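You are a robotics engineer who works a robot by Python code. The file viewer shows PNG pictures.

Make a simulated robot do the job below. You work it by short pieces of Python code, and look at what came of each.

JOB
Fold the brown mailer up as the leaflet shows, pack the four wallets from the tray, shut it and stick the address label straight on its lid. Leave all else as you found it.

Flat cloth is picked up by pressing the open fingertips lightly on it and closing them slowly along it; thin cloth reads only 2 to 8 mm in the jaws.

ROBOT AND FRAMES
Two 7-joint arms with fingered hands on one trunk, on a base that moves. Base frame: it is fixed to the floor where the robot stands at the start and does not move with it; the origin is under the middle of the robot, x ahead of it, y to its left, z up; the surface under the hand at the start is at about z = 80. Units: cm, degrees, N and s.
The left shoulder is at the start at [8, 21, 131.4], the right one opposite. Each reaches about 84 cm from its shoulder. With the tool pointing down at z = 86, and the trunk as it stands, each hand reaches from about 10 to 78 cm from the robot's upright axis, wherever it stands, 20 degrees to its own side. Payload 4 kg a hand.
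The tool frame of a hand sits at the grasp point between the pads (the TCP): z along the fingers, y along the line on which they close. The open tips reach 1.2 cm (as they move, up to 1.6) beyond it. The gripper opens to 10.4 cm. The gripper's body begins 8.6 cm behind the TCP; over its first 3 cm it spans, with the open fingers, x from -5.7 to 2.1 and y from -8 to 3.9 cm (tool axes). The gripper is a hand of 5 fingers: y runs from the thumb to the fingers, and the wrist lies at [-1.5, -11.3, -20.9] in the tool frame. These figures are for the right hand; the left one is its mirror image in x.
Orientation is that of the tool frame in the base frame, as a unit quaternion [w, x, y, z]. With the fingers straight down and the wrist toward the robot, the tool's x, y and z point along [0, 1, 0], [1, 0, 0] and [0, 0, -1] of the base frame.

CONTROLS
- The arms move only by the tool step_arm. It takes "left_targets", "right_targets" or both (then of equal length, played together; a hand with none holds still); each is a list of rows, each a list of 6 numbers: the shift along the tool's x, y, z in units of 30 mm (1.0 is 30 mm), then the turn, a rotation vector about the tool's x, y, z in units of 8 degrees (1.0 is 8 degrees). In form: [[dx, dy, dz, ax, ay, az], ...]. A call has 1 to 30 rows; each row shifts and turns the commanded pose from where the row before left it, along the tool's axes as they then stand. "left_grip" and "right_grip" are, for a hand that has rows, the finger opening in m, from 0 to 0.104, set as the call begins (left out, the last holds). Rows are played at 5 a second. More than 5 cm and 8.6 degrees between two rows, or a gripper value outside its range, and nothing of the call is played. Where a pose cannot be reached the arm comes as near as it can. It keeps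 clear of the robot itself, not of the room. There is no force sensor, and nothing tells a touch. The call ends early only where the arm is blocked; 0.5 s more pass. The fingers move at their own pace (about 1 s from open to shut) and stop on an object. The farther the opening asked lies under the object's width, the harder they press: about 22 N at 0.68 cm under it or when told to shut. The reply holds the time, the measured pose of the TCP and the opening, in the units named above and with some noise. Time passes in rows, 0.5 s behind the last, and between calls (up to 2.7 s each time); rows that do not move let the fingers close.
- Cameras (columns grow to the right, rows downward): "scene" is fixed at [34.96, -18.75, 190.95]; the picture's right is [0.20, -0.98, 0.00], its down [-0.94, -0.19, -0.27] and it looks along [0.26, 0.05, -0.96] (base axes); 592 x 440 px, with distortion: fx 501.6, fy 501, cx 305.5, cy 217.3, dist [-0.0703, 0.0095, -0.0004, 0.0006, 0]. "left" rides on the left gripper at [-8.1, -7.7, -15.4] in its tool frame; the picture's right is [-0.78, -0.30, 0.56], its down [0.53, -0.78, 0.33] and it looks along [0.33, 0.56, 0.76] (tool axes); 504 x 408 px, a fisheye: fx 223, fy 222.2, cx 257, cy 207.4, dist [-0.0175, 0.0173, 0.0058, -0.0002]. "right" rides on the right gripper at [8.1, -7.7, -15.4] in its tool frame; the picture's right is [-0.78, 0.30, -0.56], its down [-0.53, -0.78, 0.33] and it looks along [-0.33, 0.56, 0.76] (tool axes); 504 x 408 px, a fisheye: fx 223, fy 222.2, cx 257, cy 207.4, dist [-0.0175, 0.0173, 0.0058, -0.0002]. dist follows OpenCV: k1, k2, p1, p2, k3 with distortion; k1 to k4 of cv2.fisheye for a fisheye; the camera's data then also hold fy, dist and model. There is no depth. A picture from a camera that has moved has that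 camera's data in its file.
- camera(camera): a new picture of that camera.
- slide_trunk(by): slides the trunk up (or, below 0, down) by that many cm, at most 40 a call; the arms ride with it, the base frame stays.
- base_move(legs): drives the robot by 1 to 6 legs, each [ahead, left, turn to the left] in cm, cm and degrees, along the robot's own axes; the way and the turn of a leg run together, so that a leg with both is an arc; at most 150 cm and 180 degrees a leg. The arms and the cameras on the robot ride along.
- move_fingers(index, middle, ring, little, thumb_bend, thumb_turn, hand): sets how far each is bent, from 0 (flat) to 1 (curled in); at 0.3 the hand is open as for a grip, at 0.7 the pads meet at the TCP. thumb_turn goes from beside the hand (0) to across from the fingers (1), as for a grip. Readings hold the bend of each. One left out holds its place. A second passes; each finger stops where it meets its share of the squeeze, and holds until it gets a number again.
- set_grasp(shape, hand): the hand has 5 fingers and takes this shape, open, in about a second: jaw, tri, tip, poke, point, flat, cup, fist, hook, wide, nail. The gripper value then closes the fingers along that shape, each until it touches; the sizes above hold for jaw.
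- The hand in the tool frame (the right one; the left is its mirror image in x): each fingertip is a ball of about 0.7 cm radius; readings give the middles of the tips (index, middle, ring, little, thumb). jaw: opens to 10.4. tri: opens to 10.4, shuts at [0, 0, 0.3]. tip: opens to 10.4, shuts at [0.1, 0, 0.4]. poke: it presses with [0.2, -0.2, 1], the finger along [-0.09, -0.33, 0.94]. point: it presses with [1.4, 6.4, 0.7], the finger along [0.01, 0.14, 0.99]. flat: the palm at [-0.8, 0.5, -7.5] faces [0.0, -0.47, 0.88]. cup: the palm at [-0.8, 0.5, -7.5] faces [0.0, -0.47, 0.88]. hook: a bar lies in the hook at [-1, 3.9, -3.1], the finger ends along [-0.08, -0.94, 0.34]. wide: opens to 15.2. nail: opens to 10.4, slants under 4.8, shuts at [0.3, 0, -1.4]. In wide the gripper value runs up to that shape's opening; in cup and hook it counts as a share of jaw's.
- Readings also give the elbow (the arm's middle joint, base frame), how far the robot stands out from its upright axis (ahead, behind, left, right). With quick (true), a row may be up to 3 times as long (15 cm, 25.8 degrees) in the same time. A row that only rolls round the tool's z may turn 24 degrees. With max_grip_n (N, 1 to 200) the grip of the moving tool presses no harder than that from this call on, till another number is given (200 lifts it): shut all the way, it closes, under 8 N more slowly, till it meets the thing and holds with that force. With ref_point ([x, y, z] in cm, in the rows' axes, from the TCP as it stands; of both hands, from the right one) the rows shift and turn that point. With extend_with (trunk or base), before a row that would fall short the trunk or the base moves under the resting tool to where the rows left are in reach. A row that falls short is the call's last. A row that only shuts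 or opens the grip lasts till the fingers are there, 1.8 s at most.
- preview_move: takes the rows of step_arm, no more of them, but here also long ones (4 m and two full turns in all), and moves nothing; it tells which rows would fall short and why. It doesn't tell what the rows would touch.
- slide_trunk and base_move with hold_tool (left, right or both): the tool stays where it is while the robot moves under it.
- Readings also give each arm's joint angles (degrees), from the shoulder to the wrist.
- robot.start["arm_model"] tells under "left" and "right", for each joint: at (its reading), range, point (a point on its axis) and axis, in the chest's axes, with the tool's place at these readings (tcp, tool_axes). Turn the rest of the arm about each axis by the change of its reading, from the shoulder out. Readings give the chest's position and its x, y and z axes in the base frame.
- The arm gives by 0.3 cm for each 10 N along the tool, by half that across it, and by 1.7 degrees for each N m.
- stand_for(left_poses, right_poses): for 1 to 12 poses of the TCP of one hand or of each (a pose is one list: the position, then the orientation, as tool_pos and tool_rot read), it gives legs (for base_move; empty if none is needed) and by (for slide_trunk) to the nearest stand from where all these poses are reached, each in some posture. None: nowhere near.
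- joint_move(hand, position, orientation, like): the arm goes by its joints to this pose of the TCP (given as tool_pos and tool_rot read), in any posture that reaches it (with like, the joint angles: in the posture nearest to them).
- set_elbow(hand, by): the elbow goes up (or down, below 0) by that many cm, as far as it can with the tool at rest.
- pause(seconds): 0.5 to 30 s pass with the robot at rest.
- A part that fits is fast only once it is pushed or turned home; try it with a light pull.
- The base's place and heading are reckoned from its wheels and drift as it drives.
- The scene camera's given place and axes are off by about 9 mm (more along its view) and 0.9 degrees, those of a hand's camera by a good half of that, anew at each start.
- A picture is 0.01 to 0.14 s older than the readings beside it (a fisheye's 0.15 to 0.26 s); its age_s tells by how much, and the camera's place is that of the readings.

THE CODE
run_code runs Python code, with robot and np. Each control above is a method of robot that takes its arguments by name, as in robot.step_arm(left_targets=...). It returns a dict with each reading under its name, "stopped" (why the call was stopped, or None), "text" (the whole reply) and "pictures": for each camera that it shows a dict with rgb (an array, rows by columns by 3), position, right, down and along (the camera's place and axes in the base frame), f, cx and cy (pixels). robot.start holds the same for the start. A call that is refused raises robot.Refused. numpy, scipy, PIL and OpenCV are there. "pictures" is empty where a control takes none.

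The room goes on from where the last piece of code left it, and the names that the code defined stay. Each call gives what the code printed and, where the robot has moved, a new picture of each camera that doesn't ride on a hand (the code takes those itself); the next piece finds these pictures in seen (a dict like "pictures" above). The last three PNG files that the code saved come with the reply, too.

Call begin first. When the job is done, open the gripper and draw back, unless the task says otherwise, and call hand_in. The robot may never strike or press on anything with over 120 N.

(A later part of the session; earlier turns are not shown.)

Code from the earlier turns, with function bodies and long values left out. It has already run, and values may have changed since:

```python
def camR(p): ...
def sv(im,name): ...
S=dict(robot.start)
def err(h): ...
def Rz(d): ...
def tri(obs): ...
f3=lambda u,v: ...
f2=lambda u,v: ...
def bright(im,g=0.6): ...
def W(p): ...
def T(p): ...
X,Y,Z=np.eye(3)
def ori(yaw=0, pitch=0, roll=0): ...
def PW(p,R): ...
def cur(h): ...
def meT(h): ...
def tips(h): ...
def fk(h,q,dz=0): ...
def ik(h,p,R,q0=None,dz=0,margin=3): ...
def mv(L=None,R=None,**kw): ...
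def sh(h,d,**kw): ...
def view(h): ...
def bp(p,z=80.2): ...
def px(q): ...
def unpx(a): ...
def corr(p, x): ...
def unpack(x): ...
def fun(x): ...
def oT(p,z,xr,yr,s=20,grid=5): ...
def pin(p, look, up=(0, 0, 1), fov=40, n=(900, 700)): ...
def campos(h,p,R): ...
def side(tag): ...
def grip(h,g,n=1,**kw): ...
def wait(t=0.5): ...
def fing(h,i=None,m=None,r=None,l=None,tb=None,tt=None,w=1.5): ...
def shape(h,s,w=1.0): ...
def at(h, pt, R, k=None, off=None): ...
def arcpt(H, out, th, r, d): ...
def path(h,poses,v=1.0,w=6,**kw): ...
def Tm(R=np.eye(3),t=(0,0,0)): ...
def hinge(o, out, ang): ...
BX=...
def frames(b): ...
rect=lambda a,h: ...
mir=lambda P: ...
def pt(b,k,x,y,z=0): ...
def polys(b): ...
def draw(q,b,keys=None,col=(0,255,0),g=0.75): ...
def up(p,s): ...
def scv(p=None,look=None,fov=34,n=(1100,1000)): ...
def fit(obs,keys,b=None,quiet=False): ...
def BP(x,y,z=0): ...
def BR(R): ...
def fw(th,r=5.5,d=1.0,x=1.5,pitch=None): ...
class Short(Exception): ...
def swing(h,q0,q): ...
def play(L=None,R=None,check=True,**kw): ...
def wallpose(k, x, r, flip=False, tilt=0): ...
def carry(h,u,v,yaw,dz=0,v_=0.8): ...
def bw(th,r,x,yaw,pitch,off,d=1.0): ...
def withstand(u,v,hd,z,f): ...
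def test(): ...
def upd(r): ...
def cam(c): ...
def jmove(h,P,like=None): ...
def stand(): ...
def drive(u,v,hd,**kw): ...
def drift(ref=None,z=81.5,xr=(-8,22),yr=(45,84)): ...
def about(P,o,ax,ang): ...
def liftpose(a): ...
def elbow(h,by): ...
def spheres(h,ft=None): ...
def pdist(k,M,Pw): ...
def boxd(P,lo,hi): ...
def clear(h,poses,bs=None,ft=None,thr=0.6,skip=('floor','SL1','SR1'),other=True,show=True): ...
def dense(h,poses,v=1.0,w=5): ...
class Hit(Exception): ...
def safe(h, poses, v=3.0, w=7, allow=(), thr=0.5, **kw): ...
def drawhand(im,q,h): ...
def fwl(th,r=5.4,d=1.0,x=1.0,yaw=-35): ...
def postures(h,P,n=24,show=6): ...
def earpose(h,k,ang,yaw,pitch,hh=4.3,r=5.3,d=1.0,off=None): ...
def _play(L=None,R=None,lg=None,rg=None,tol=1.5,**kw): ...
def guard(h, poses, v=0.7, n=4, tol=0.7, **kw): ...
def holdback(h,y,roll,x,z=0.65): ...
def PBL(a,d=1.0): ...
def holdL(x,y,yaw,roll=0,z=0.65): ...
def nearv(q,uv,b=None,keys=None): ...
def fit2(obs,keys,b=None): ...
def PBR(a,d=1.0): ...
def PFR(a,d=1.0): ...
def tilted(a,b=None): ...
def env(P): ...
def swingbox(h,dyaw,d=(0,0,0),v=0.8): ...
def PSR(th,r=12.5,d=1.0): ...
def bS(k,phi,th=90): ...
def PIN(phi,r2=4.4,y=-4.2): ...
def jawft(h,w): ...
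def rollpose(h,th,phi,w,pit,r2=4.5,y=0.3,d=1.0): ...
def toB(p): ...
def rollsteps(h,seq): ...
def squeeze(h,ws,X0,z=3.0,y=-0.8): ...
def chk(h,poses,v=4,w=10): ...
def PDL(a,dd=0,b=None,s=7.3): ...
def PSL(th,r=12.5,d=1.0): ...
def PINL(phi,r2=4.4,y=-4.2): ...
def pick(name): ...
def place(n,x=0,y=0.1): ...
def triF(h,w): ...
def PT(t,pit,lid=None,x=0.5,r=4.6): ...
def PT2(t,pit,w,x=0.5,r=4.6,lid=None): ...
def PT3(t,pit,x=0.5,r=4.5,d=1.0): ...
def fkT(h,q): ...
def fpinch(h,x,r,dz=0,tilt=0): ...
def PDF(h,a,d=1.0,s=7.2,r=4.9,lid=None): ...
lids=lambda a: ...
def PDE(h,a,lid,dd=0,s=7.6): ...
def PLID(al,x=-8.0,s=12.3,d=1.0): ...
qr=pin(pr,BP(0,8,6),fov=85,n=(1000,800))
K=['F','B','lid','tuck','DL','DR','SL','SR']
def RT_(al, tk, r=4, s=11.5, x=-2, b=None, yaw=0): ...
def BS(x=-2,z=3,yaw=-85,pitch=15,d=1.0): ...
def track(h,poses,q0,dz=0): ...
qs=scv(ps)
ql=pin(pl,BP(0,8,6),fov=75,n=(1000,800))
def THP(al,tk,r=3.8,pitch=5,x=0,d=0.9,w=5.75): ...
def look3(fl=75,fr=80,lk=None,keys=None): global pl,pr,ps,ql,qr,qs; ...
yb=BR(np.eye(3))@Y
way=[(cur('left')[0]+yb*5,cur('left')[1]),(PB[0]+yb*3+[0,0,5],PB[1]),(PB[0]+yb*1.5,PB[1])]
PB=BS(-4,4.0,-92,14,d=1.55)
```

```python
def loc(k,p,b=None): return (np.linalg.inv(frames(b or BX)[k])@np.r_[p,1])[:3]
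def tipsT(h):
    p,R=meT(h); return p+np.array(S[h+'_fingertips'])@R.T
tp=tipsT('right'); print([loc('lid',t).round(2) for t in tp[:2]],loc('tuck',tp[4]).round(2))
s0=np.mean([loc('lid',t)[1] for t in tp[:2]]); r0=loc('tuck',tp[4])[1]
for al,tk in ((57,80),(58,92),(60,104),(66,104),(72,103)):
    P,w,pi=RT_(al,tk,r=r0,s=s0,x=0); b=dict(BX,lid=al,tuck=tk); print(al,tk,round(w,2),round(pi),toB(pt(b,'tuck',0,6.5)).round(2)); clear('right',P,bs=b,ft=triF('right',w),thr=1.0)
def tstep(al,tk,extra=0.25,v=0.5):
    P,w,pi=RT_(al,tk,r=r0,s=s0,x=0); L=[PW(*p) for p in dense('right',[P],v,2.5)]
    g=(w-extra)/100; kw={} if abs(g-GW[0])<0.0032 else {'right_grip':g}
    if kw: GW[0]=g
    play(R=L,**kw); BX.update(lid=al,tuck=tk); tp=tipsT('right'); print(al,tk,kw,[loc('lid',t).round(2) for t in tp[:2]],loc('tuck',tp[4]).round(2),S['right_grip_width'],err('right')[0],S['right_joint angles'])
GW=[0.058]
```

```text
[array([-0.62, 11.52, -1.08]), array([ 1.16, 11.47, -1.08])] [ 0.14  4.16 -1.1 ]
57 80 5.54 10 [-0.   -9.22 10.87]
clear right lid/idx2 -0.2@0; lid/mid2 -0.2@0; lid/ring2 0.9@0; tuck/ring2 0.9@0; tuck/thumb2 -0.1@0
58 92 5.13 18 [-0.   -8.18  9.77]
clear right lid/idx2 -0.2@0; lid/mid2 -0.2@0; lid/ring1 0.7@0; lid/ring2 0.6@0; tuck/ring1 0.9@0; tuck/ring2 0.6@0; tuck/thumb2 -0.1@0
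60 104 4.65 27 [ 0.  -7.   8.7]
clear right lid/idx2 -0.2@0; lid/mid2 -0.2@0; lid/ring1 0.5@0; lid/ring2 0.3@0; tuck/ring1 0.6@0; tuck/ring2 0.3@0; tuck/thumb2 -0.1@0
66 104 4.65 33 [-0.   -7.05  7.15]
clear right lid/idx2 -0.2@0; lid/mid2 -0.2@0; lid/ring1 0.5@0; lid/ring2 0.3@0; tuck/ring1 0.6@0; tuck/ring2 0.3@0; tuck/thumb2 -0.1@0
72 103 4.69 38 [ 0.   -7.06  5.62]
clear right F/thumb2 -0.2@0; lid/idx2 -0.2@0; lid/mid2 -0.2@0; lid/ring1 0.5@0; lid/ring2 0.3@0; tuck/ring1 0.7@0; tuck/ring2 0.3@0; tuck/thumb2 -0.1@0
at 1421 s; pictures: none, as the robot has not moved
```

```python
tstep(57,81,0.1); tstep(58,92,0.1); wait(1.0); print(S['right_fingertips']); look3(lk=BP(-3,-5,9),fl=85,fr=70)
```

```text
57 81 {'right_grip': np.float64(0.05406457583210525)} [array([-0.91, 11.64, -0.64]), array([ 0.89, 11.65, -0.61])] [ 0.03  3.91 -0.8 ] 4.97 [0.13 0.   0.02] [-47.9, -17.1, -0.5, 110.0, -37.0, -60.5, 54.0]
58 92 {'right_grip': np.float64(0.050294161057064884)} [array([-0.9 , 11.65, -0.76]), array([ 0.9 , 11.66, -0.74])] [ 0.09  4.17 -1.2 ] 5.14 [-0.01  0.01  0.13] [-48.6, -20.5, -3.5, 107.5, -49.5, -55.2, 65.6]
[[0.89, 3.07, 0.39], [-0.91, 3.05, 0.4], [-2.5, -0.63, -6.2], [-3.68, -0.7, -6.78], [0.0, -3.5, 0.33]]
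at 1424 s; pictures: scene, a.png, b.png, c.png
```

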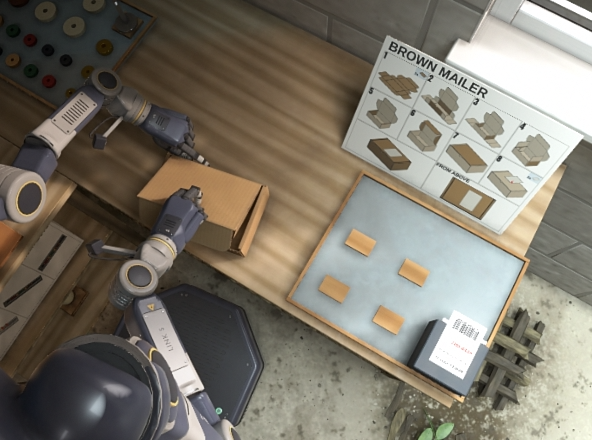

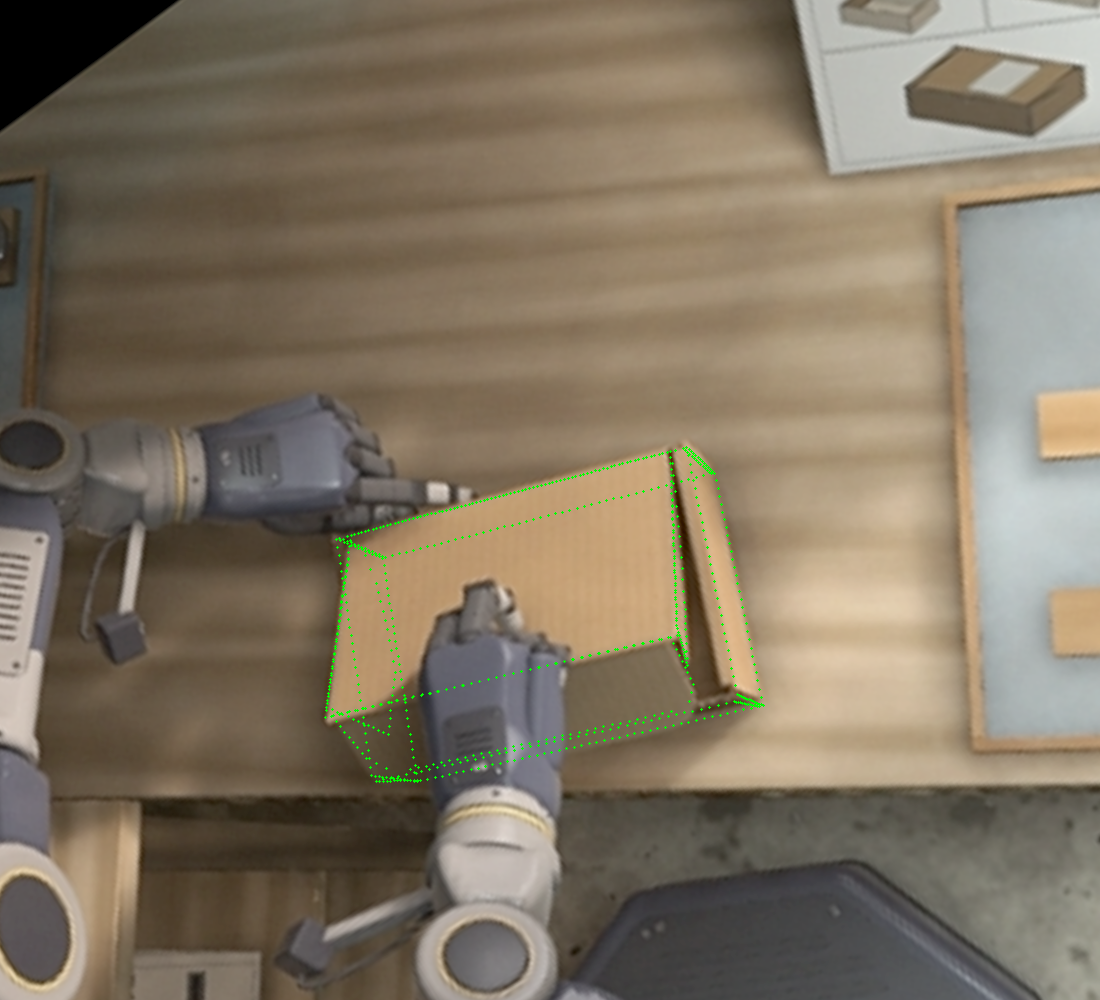

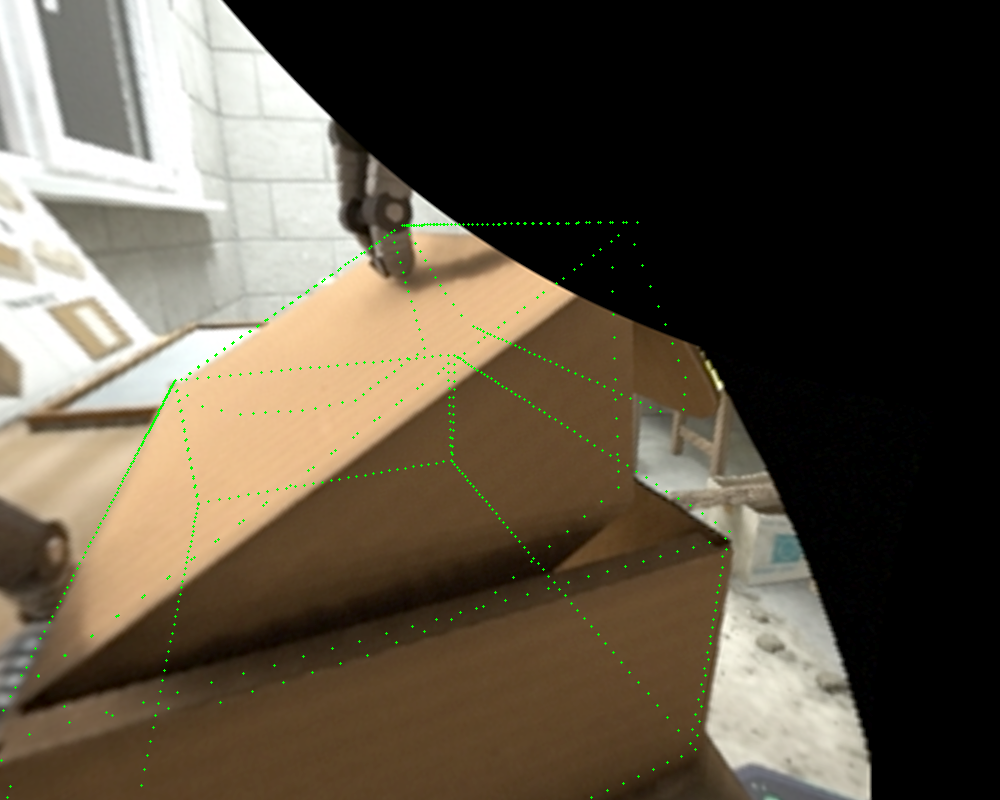

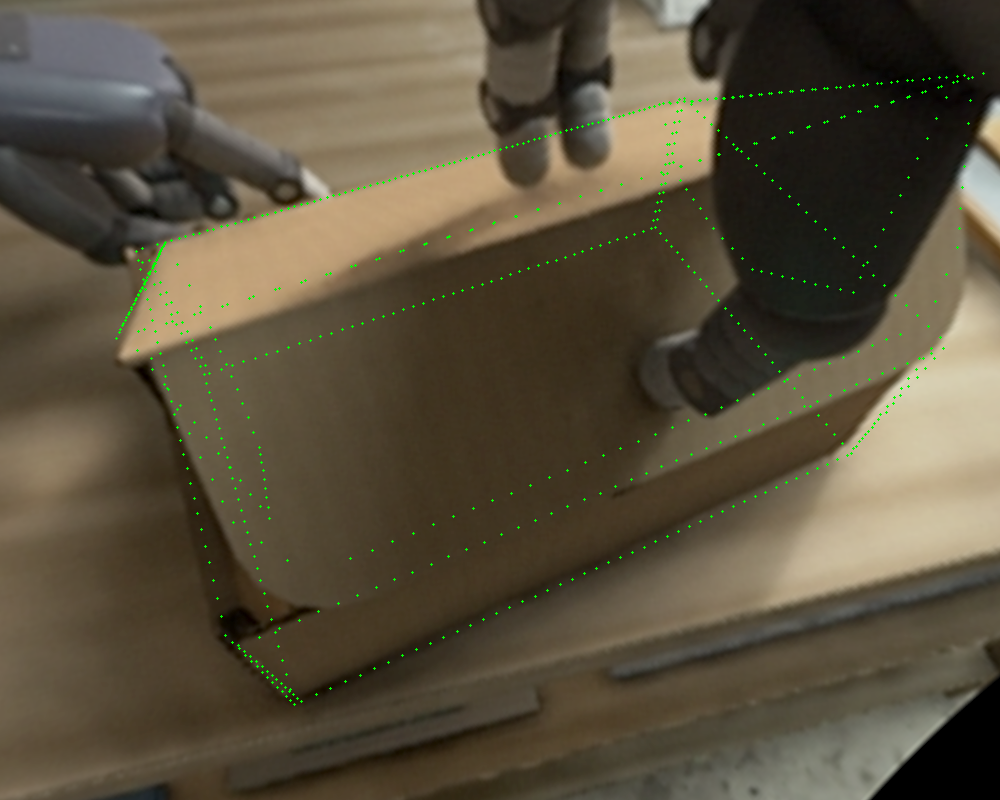

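```python
fit2([(qs,'SR',(685,448),(683,441)),(qs,'SR',(738,695),(735,688)),(qs,'floor',(762,705),(758,698)),(qs,'lid',(675,637),(677,638)),(qs,'lid',(328,716),(329,718)),(qr,'lid',(119,332),(118,358)),(qr,'tuck',(287,560),(315,607)),(qr,'SL',(226,636),(222,636)),(qr,'floor',(297,704),(293,700))],['u','v','yaw','lid','tuck'])
sv(draw(qr,BX,K),'c.png'); sv(draw(ql,BX,K),'b.png')
tp=tipsT('right'); print([loc('lid',t).round(2) for t in tp[:2]],loc('tuck',tp[4]).round(2),toB(pt(BX,'tuck',0,6.5)).round(2),toB(tipsT('left')[0]),toB(tipsT('left')[4]))
```

```text
[('SR', -7.7, 7.4), ('SR', 7.7, 7.4), ('floor', 11.85, -7.7), ('lid', 10.8, 14.95), ('lid', -10.8, 14.95), ('lid', -10.8, 14.95), ('tuck', -9.6, 5.9), ('SL', -7.7, 7.4), ('floor', -11.85, -7.7)]
{'u': -29.54, 'v': 54.94, 'yaw': 11.1, 'lid': 60.21, 'tuck': 72.96} [0.07 0.02 0.21 0.18 0.14 0.14 0.33 0.14 0.01]
[array([-0.81, 11.8 , -1.11]), array([ 0.99, 11.82, -1.09])] [ 0.02  3.94 -0.16] [-0.   -9.96 10.47] [-3.69015018  8.88009782  4.05156126] [-7.47248413  8.68081394  5.97614844]
at 1424 s; pictures: c.png, b.png
```

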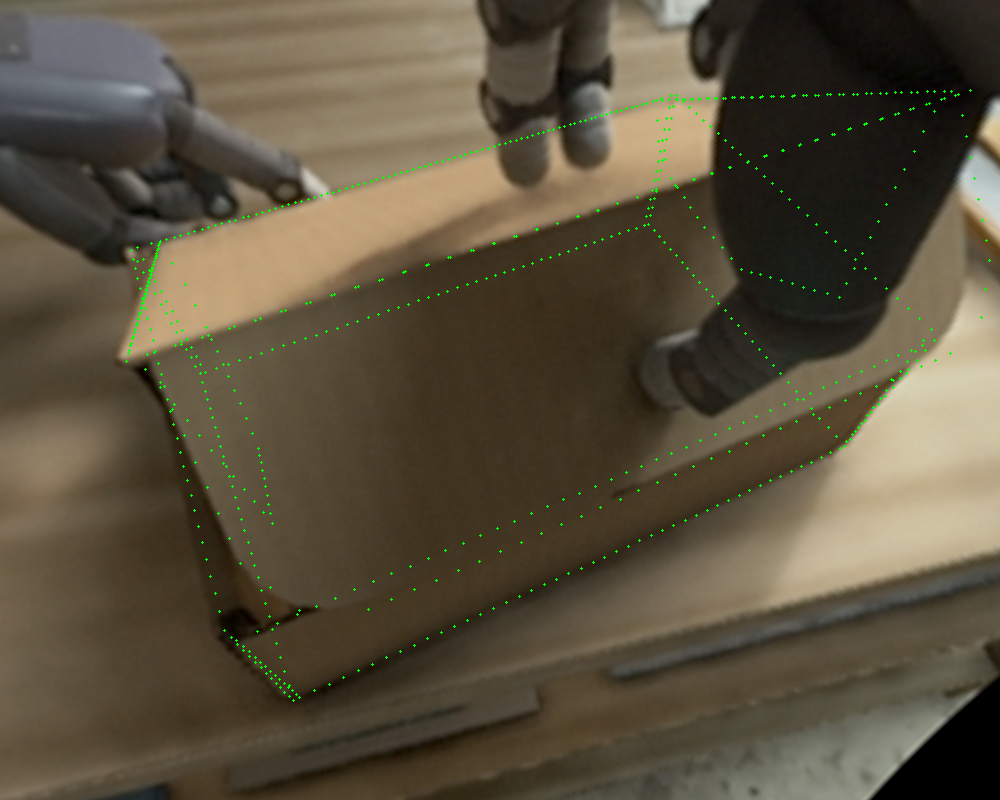

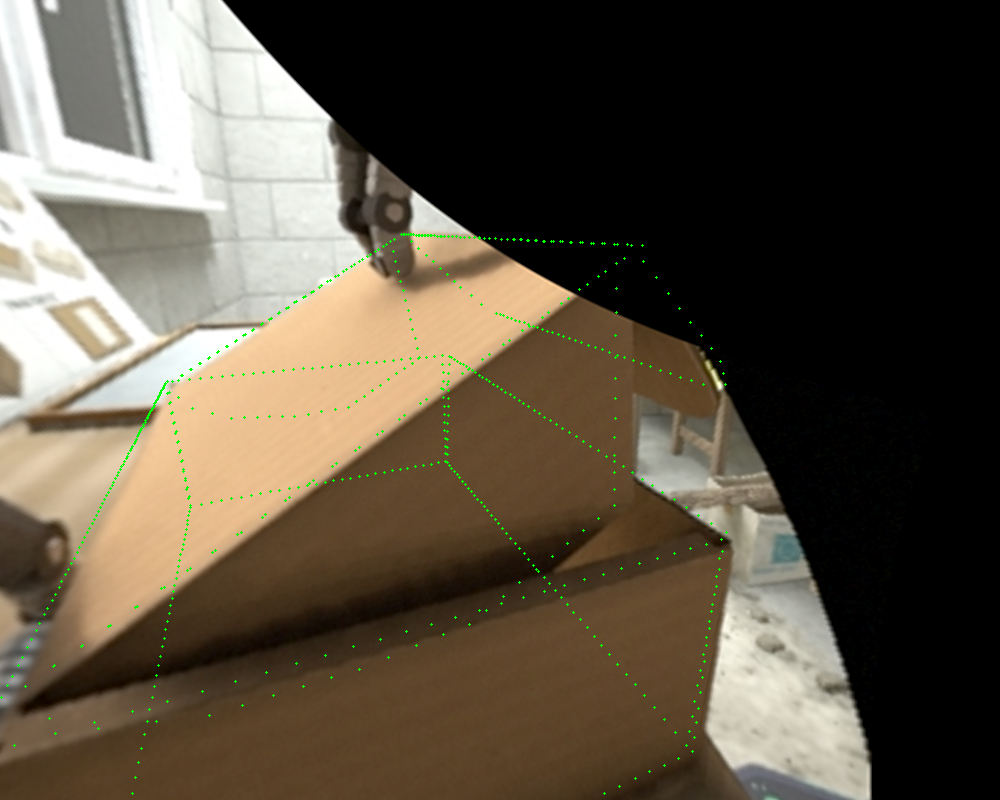

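```python
BX.update(tuck=84.5)
p,R=cur('left'); c=BP(-9,8.6,7); Rr=Rz(-2.5); path('left',[(c+Rr@(p-c),Rr@R)],v=0.4,w=1.5); print(toB(tipsT('left')[0]),toB(tipsT('left')[4]),S['left_joint angles'])
def tstep(al,tk,dl=1.08,dt=0.55,v=0.5,x=0.05):
    b=dict(BX,lid=al,tuck=tk); a=pt(b,'tuck',x,r0,-dt); c=pt(b,'lid',x,s0,-dl); d=Rz(-b['yaw'])@(c-a)
    R=BR(ori(0,np.degrees(np.arctan2(d[2],d[1])))); w=np.linalg.norm(d)-1.4; P=((a+c)/2-R@[0,0,0.36],R)
    L=[PW(*p) for p in dense('right',[P],v,2.5)]; g=float(w)/100; kw={} if abs(g-GW[0])<0.0032 else {'right_grip':g}
    if kw: GW[0]=g
    play(R=L,**kw); wait(0.6); BX.update(lid=al,tuck=tk); tp=tipsT('right'); print(al,tk,round(w,2),kw,[loc('lid',t).round(2) for t in tp[:2]],loc('tuck',tp[4]).round(2),S['right_grip_width'],err('right')[0],S['right_joint angles'])
s0=11.75; r0=4.05
tstep(59.5,95); tstep(59,104); look3(lk=BP(-3,-5,9),fl=85,fr=70)
```

```text
[-3.73227172  8.59408788  3.95004692] [-7.40643636  8.52523632  5.98628701] [-0.8, 37.7, 10.3, 25.3, 45.3, -76.8, -114.6]
59.5 95 4.78 {} [array([-0.87, 11.92, -1.13]), array([ 0.93, 11.92, -1.1 ])] [ 0.15  4.18 -1.08] 5.06 [-0.12  0.04  0.18] [-49.2, -22.9, -5.6, 103.6, -64.3, -50.9, 79.3]
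59 104 4.43 {'right_grip': 0.044336759978578485} [array([-0.97, 11.91, -1.  ]), array([ 0.74, 11.94, -0.93])] [ 0.    4.19 -0.89] 4.58 [-0.16  0.12  0.06] [-49.8, -23.5, -6.2, 100.4, -73.9, -50.0, 88.0]
at 1428 s; pictures: scene, a.png, b.png, c.png
```

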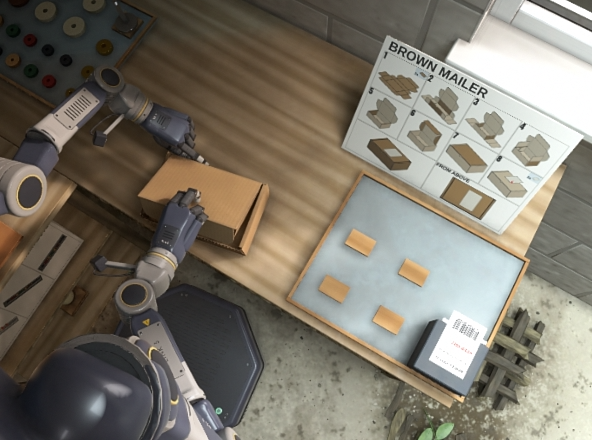

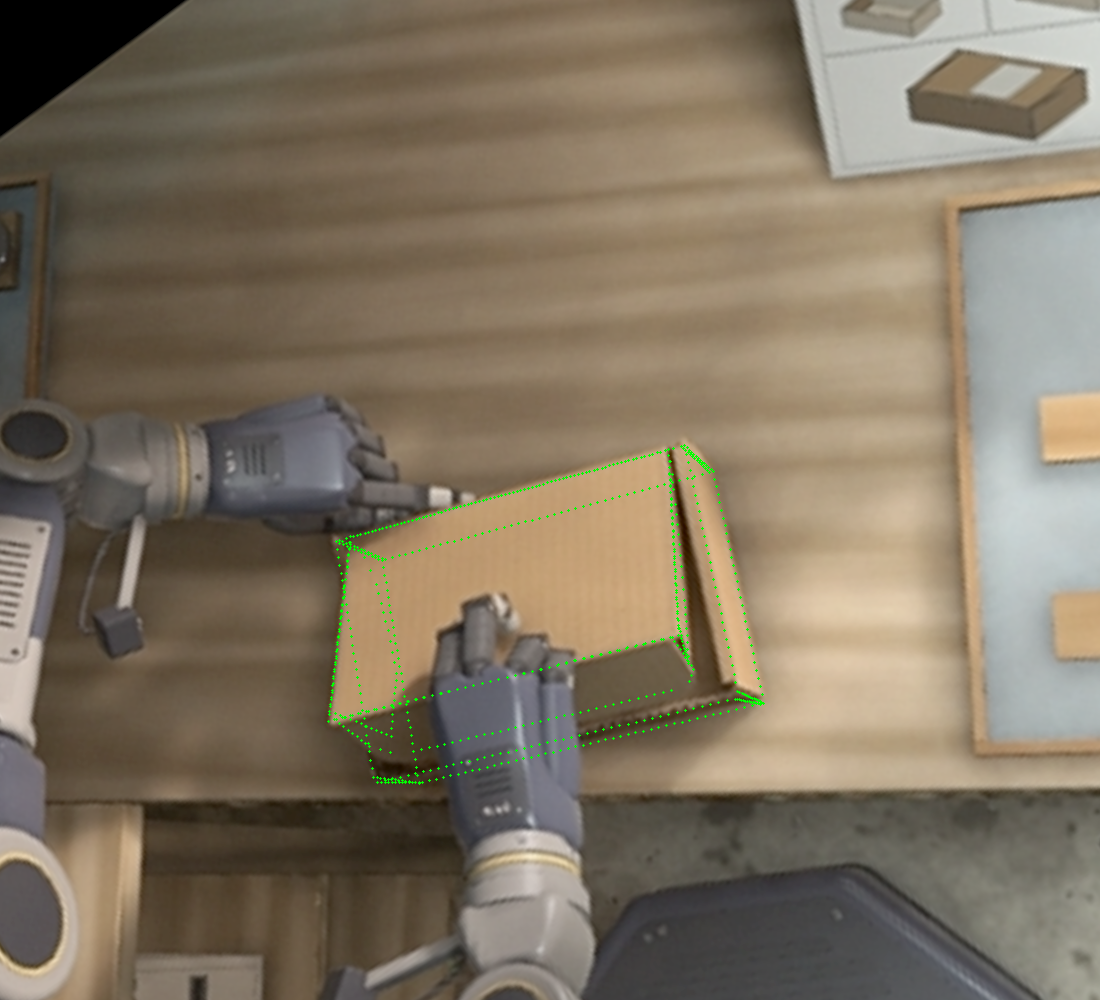

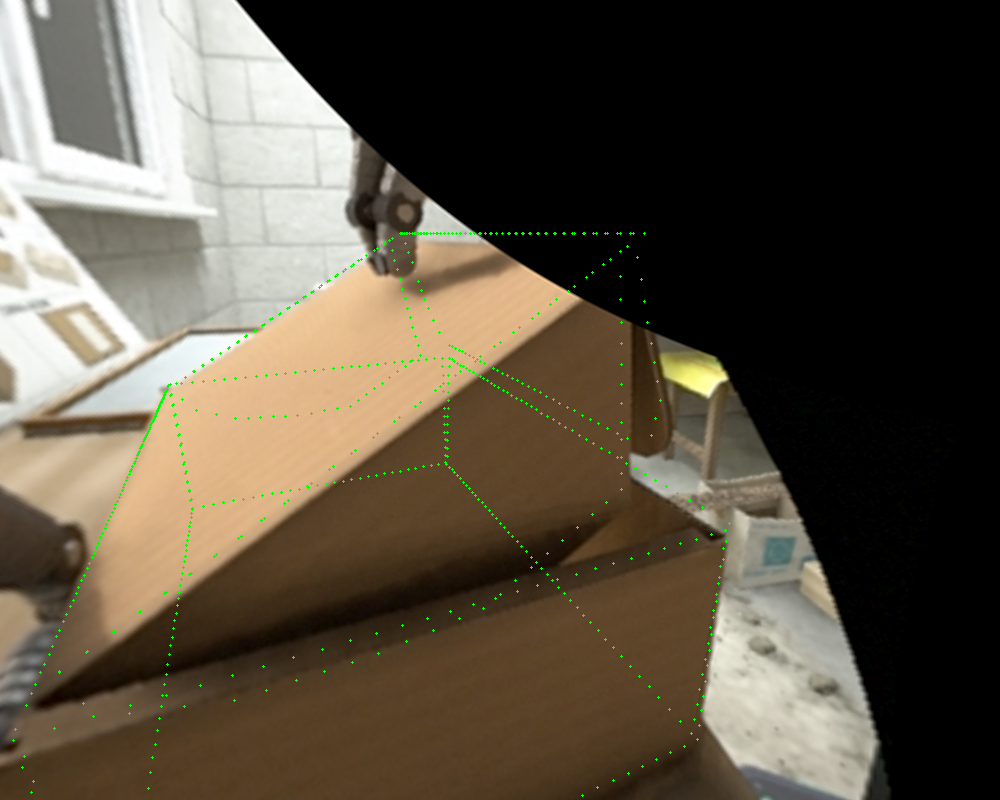

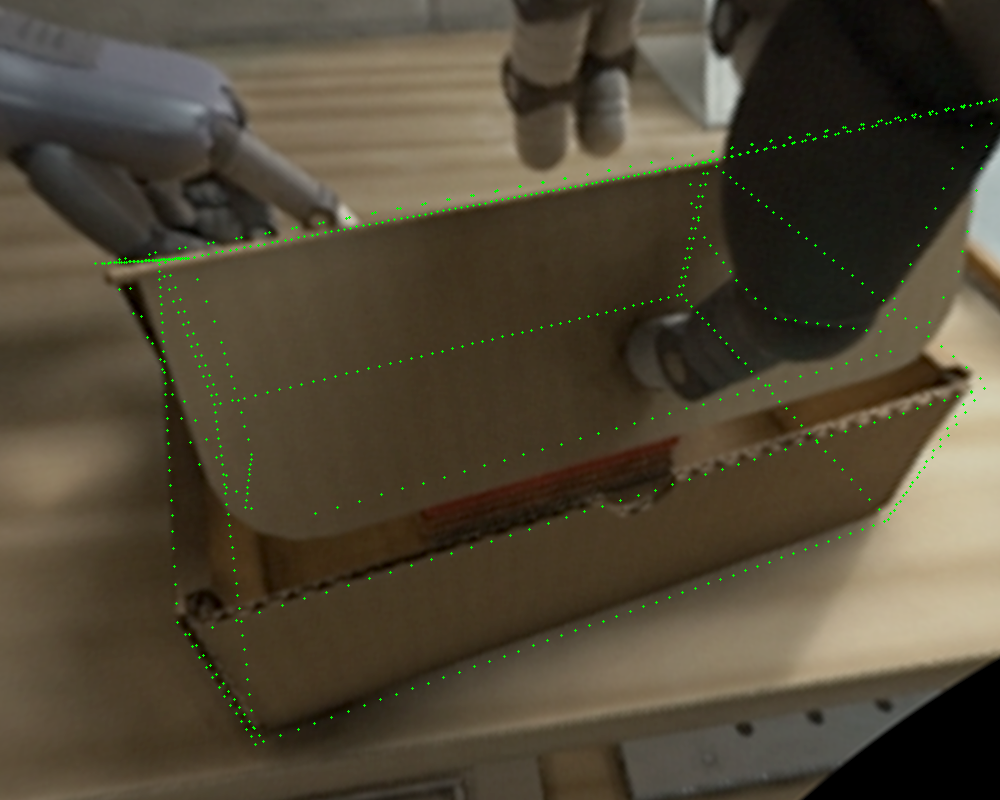

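```python
fit([(qr,('lid',-10.8,14.95),(107,275)),(qr,('tuck',-8.3,6.5),(312,538)),(qr,('tuck',8.3,6.5),(900,365)),(ql,('tuck',-8.3,6.5),(652,456)),(qr,('F',-11.62,7.4),(183,622)),(qr,('F',11.62,7.4),(972,380)),(qr,('floor',11.85,-7.7),(880,512)),(qr,('floor',-11.85,-7.7),(258,738)),(ql,('SL',-7.7,7.4),(725,540)),(qs,('SR',-7.7,7.4),(683,441)),(qs,('lid',10.8,14.95),(677,637)),(qs,('lid',-10.8,14.95),(330,721))],['u','v','yaw','lid','tuck','F'])
print(toB(pt(BX,'tuck',-8.3,6.5)).round(2),toB(pt(BX,'F',0,7.4)).round(2))
tp=tipsT('right'); print([loc('lid',t).round(2) for t in tp[:2]],loc('tuck',tp[4]).round(2))
sv(draw(qr,BX,K),'c.png')
```

```text
{'u': -30.57, 'v': 54.05, 'yaw': 9.85, 'lid': 58.54, 'tuck': 104.65, 'F': 72.9} [ 1.48  1.17  0.73  0.48 21.29 16.14  1.38  1.55  1.27  1.57  1.42  1.39]
[-8.3  -6.89  9.05] [ 0.   -9.88  7.07]
[array([ 0.24, 11.34, -1.27]), array([ 1.95, 11.33, -1.21])] [ 1.32  4.09 -0.27]
at 1428 s; pictures: c.png
```

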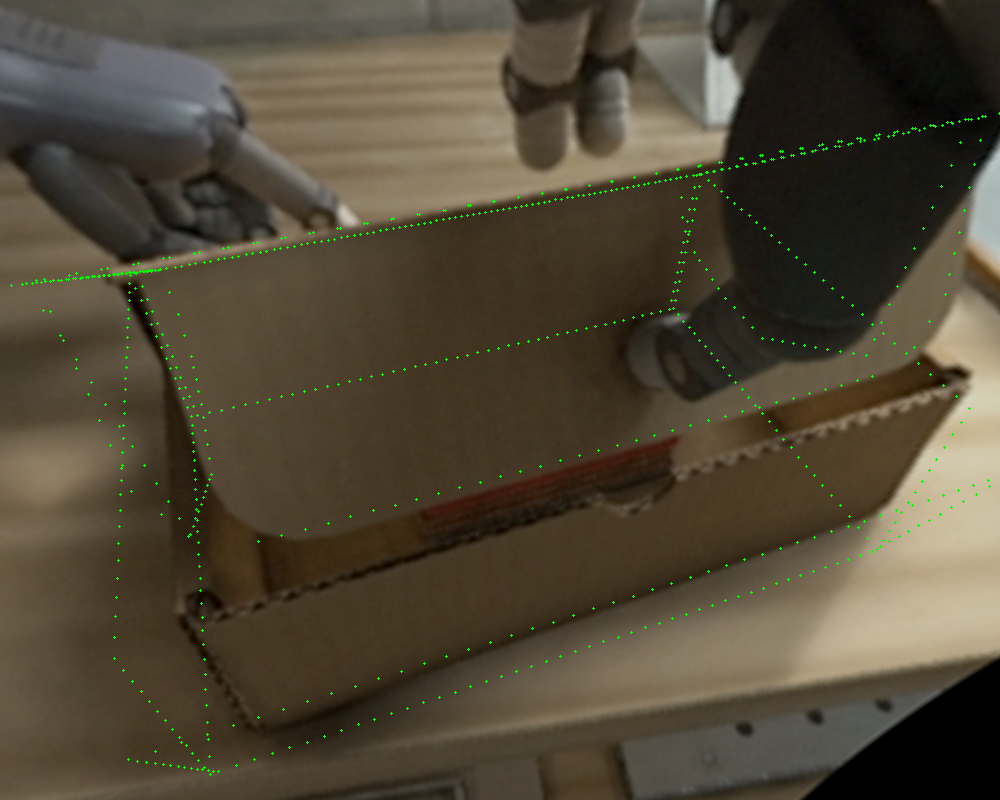

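```python
BX.update(u=-29.54,v=54.94,yaw=11.1,lid=60,tuck=101,F=87)
fit([(qr,('lid',-10.8,14.95),(107,275)),(qr,('tuck',-8.3,6.5),(312,538)),(qr,('tuck',8.3,6.5),(900,365)),(ql,('tuck',-8.3,6.5),(652,456)),(qr,('F',11.62,7.4),(183,622)),(qr,('F',-11.62,7.4),(972,380)),(qr,('floor',11.85,-7.7),(880,512)),(qr,('floor',-11.85,-7.7),(258,738)),(ql,('SL',-7.7,7.4),(725,540)),(qs,('SR',-7.7,7.4),(683,441)),(qs,('lid',10.8,14.95),(677,637)),(qs,('lid',-10.8,14.95),(330,721))],['u','v','yaw','lid','tuck','F'])
print(toB(pt(BX,'tuck',-8.3,6.5)).round(2),toB(pt(BX,'F',0,7.4)).round(2))
tp=tipsT('right'); print([loc('lid',t).round(2) for t in tp[:2]],loc('tuck',tp[4]).round(2))
sv(draw(qr,BX,K),'c.png'); sv(draw(ql,BX,K),'b.png')
```

```text
{'u': -29.71, 'v': 55.2, 'yaw': 11.15, 'lid': 61.03, 'tuck': 96.66, 'F': 87.62} [0.25 0.11 0.16 0.47 0.01 0.03 0.09 0.23 0.18 0.09 0.1  0.05]
[-8.3 -7.8  8.7] [-0.   -8.01  7.39]
[array([-0.85, 12.12, -1.29]), array([ 0.86, 12.15, -1.21])] [ 0.11  3.84 -0.7 ]
at 1428 s; pictures: c.png, b.png
```

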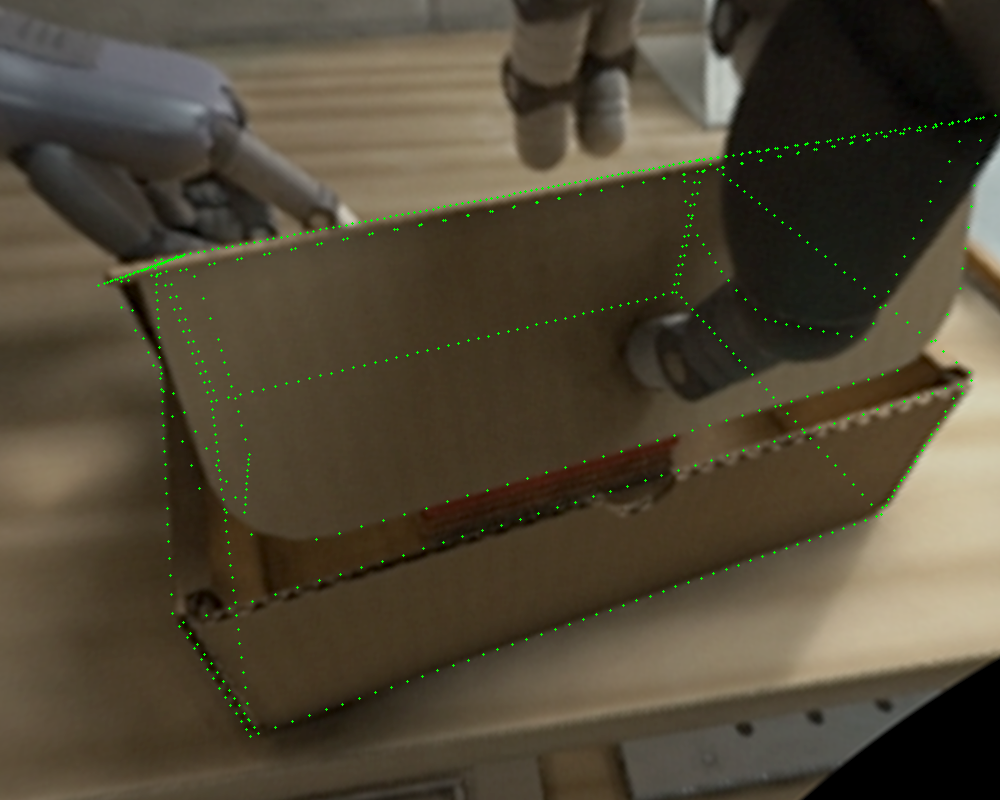

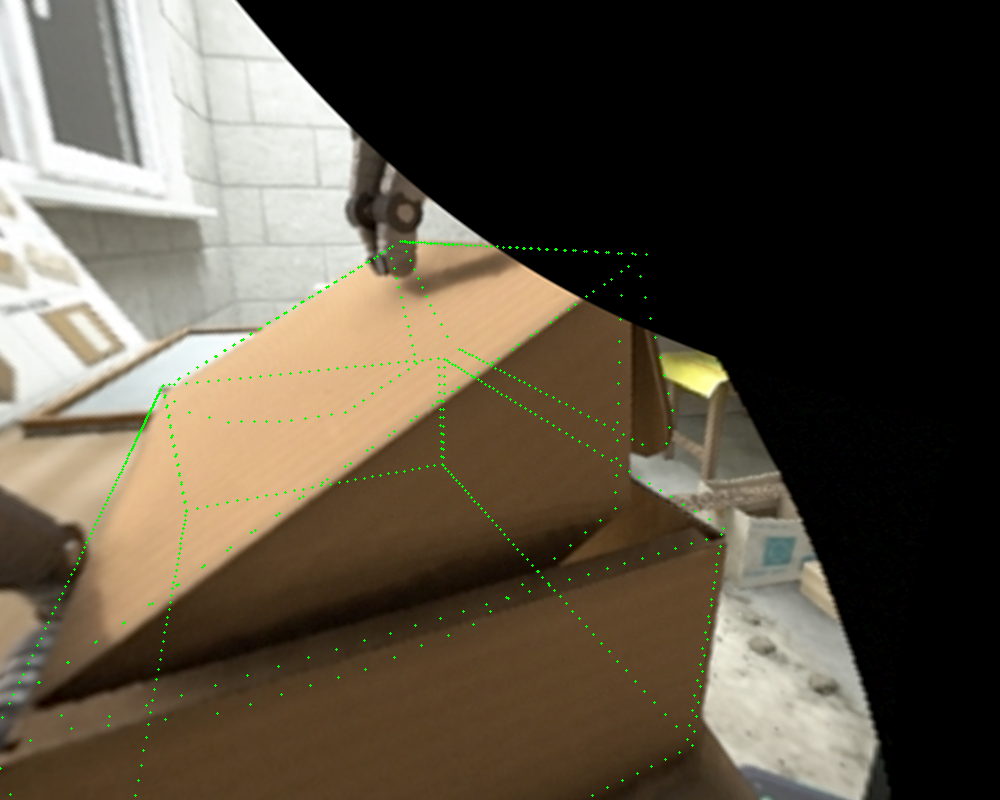

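```python
s0=12.1; r0=3.9
tstep(61.5,104.5,dl=1.1,dt=0.35,x=0.05); look3(lk=BP(-3,-5,9),fl=85,fr=70)
```

```text
61.5 104.5 4.03 {'right_grip': 0.04034151857464981} [array([-0.86, 12.23, -1.38]), array([ 0.75, 12.16, -1.4 ])] [ 0.09  3.82 -0.75] 4.13 [-0.08  0.07  0.32] [-51.6, -23.7, -7.1, 95.2, -86.4, -52.2, 101.1]
at 1429 s; pictures: scene, a.png, b.png, c.png
```

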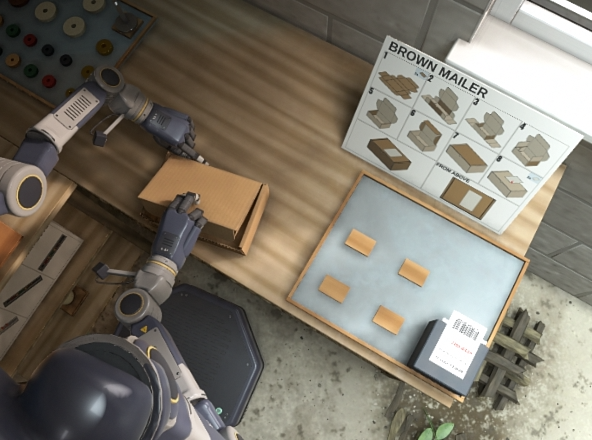

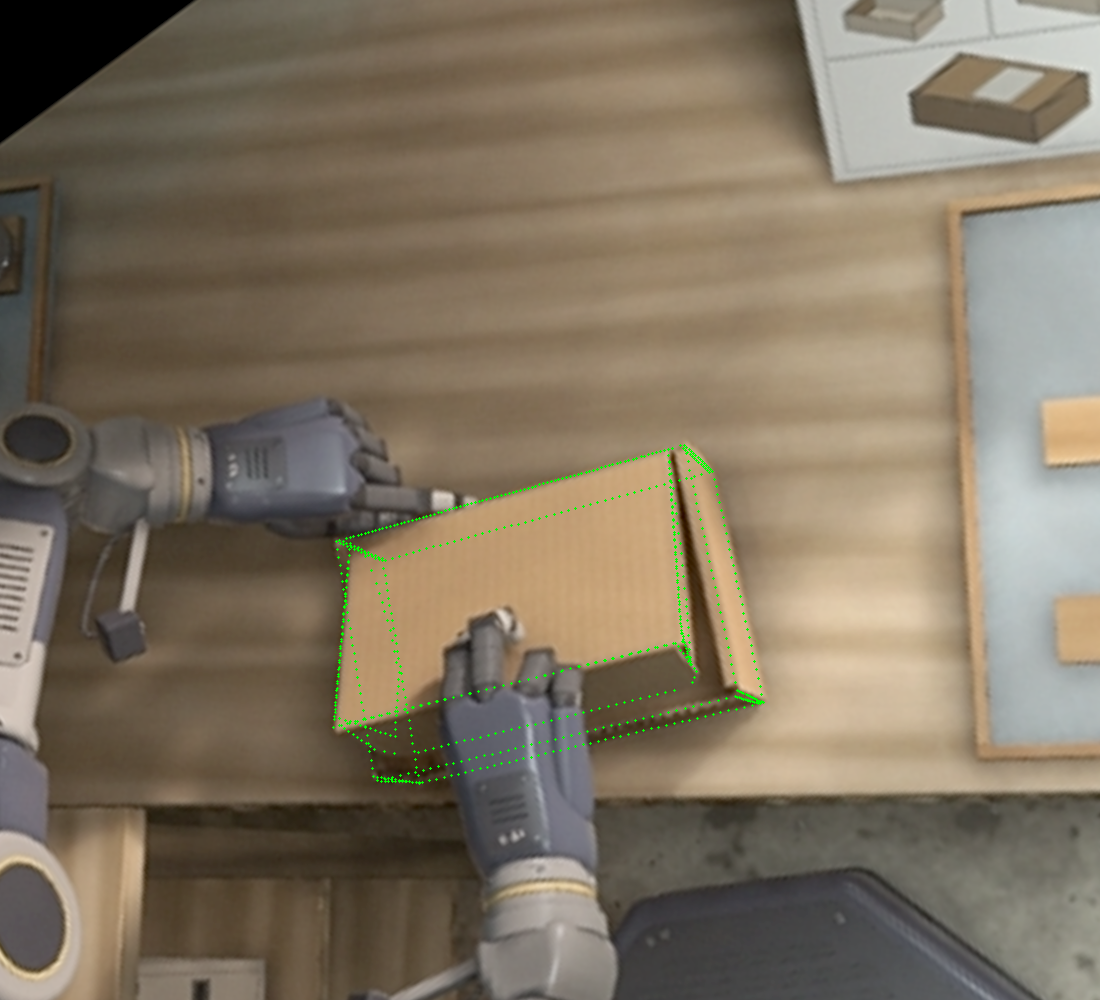

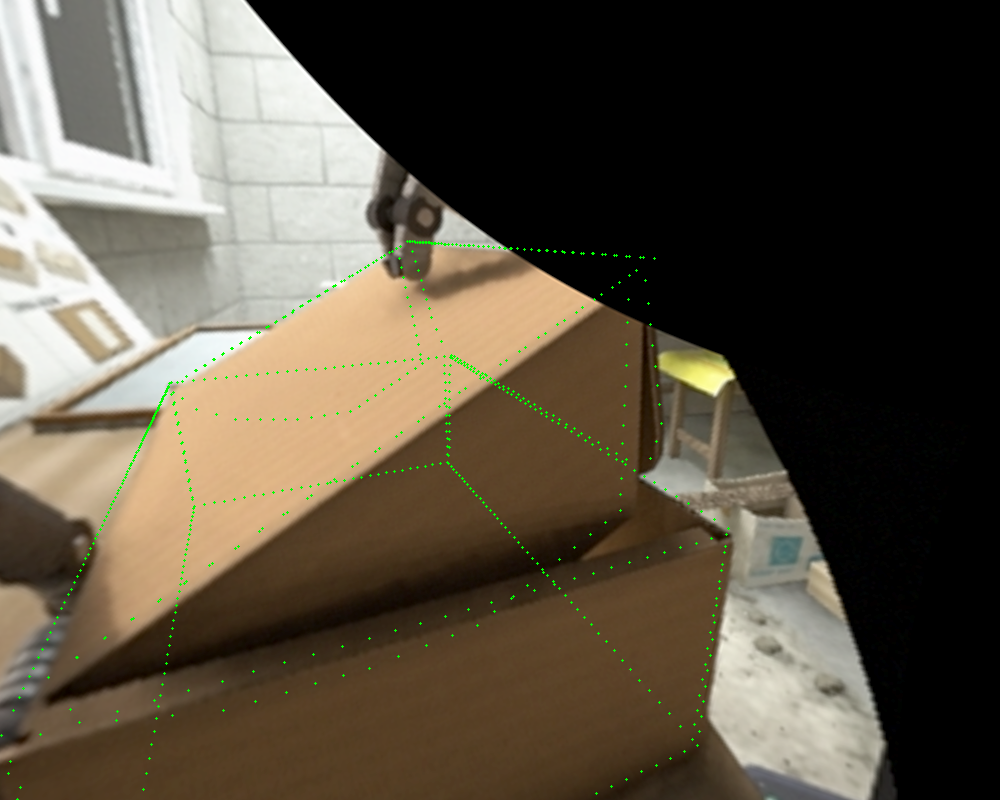

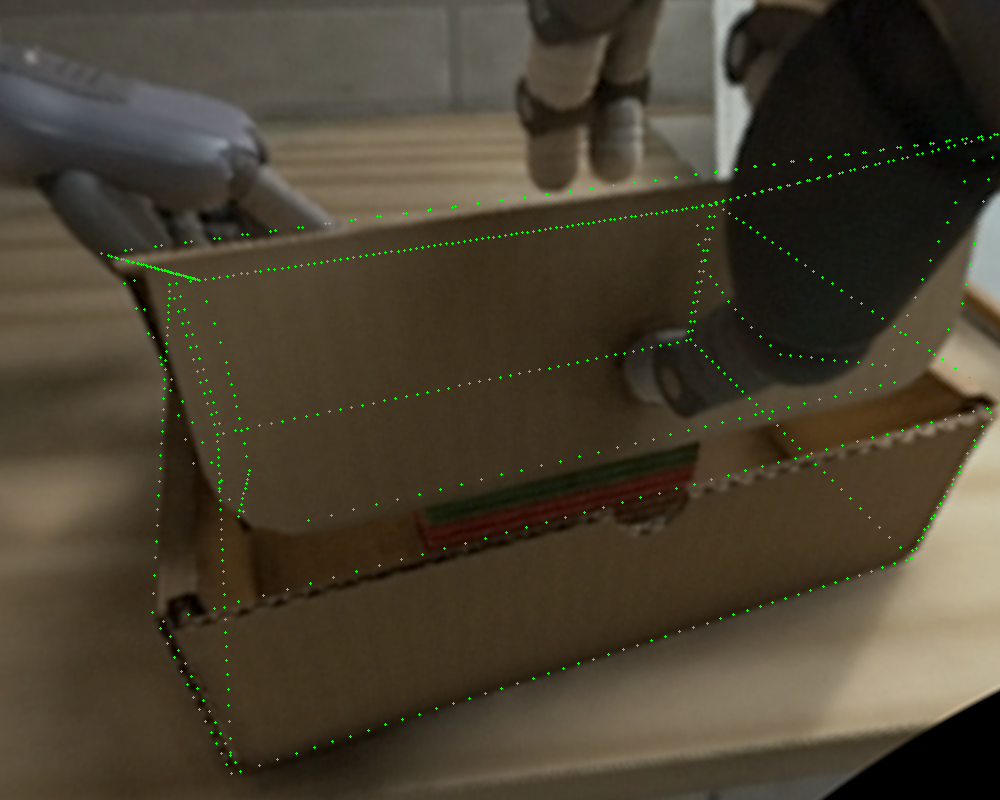

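```python
tstep(66,104,dl=0.85,dt=0.35,v=0.4); tstep(70,103,dl=0.8,dt=0.35,v=0.4); look3(lk=BP(-3,-5,8),fl=85,fr=70); print(T(S['right_elbow']))
```

```text
66 104 3.83 {} [array([-0.77, 12.12, -1.02]), array([ 0.84, 11.96, -1.11])] [ 0.08  3.88 -0.62] 3.97 [-0.03 -0.04  0.1 ] [-53.2, -23.4, -7.5, 90.2, -93.6, -54.8, 109.4]
70 103 3.82 {} [array([-0.9 , 12.22, -1.08]), array([ 0.71, 12.06, -1.15])] [ 0.01  3.94 -0.6 ] 3.92 [-0.08  0.11  0.24] [-54.6, -22.4, -8.1, 85.2, -98.7, -58.3, 116.0]
[  3.40846324  18.68344587 110.52      ]
at 1433 s; pictures: scene, a.png, b.png, c.png
```

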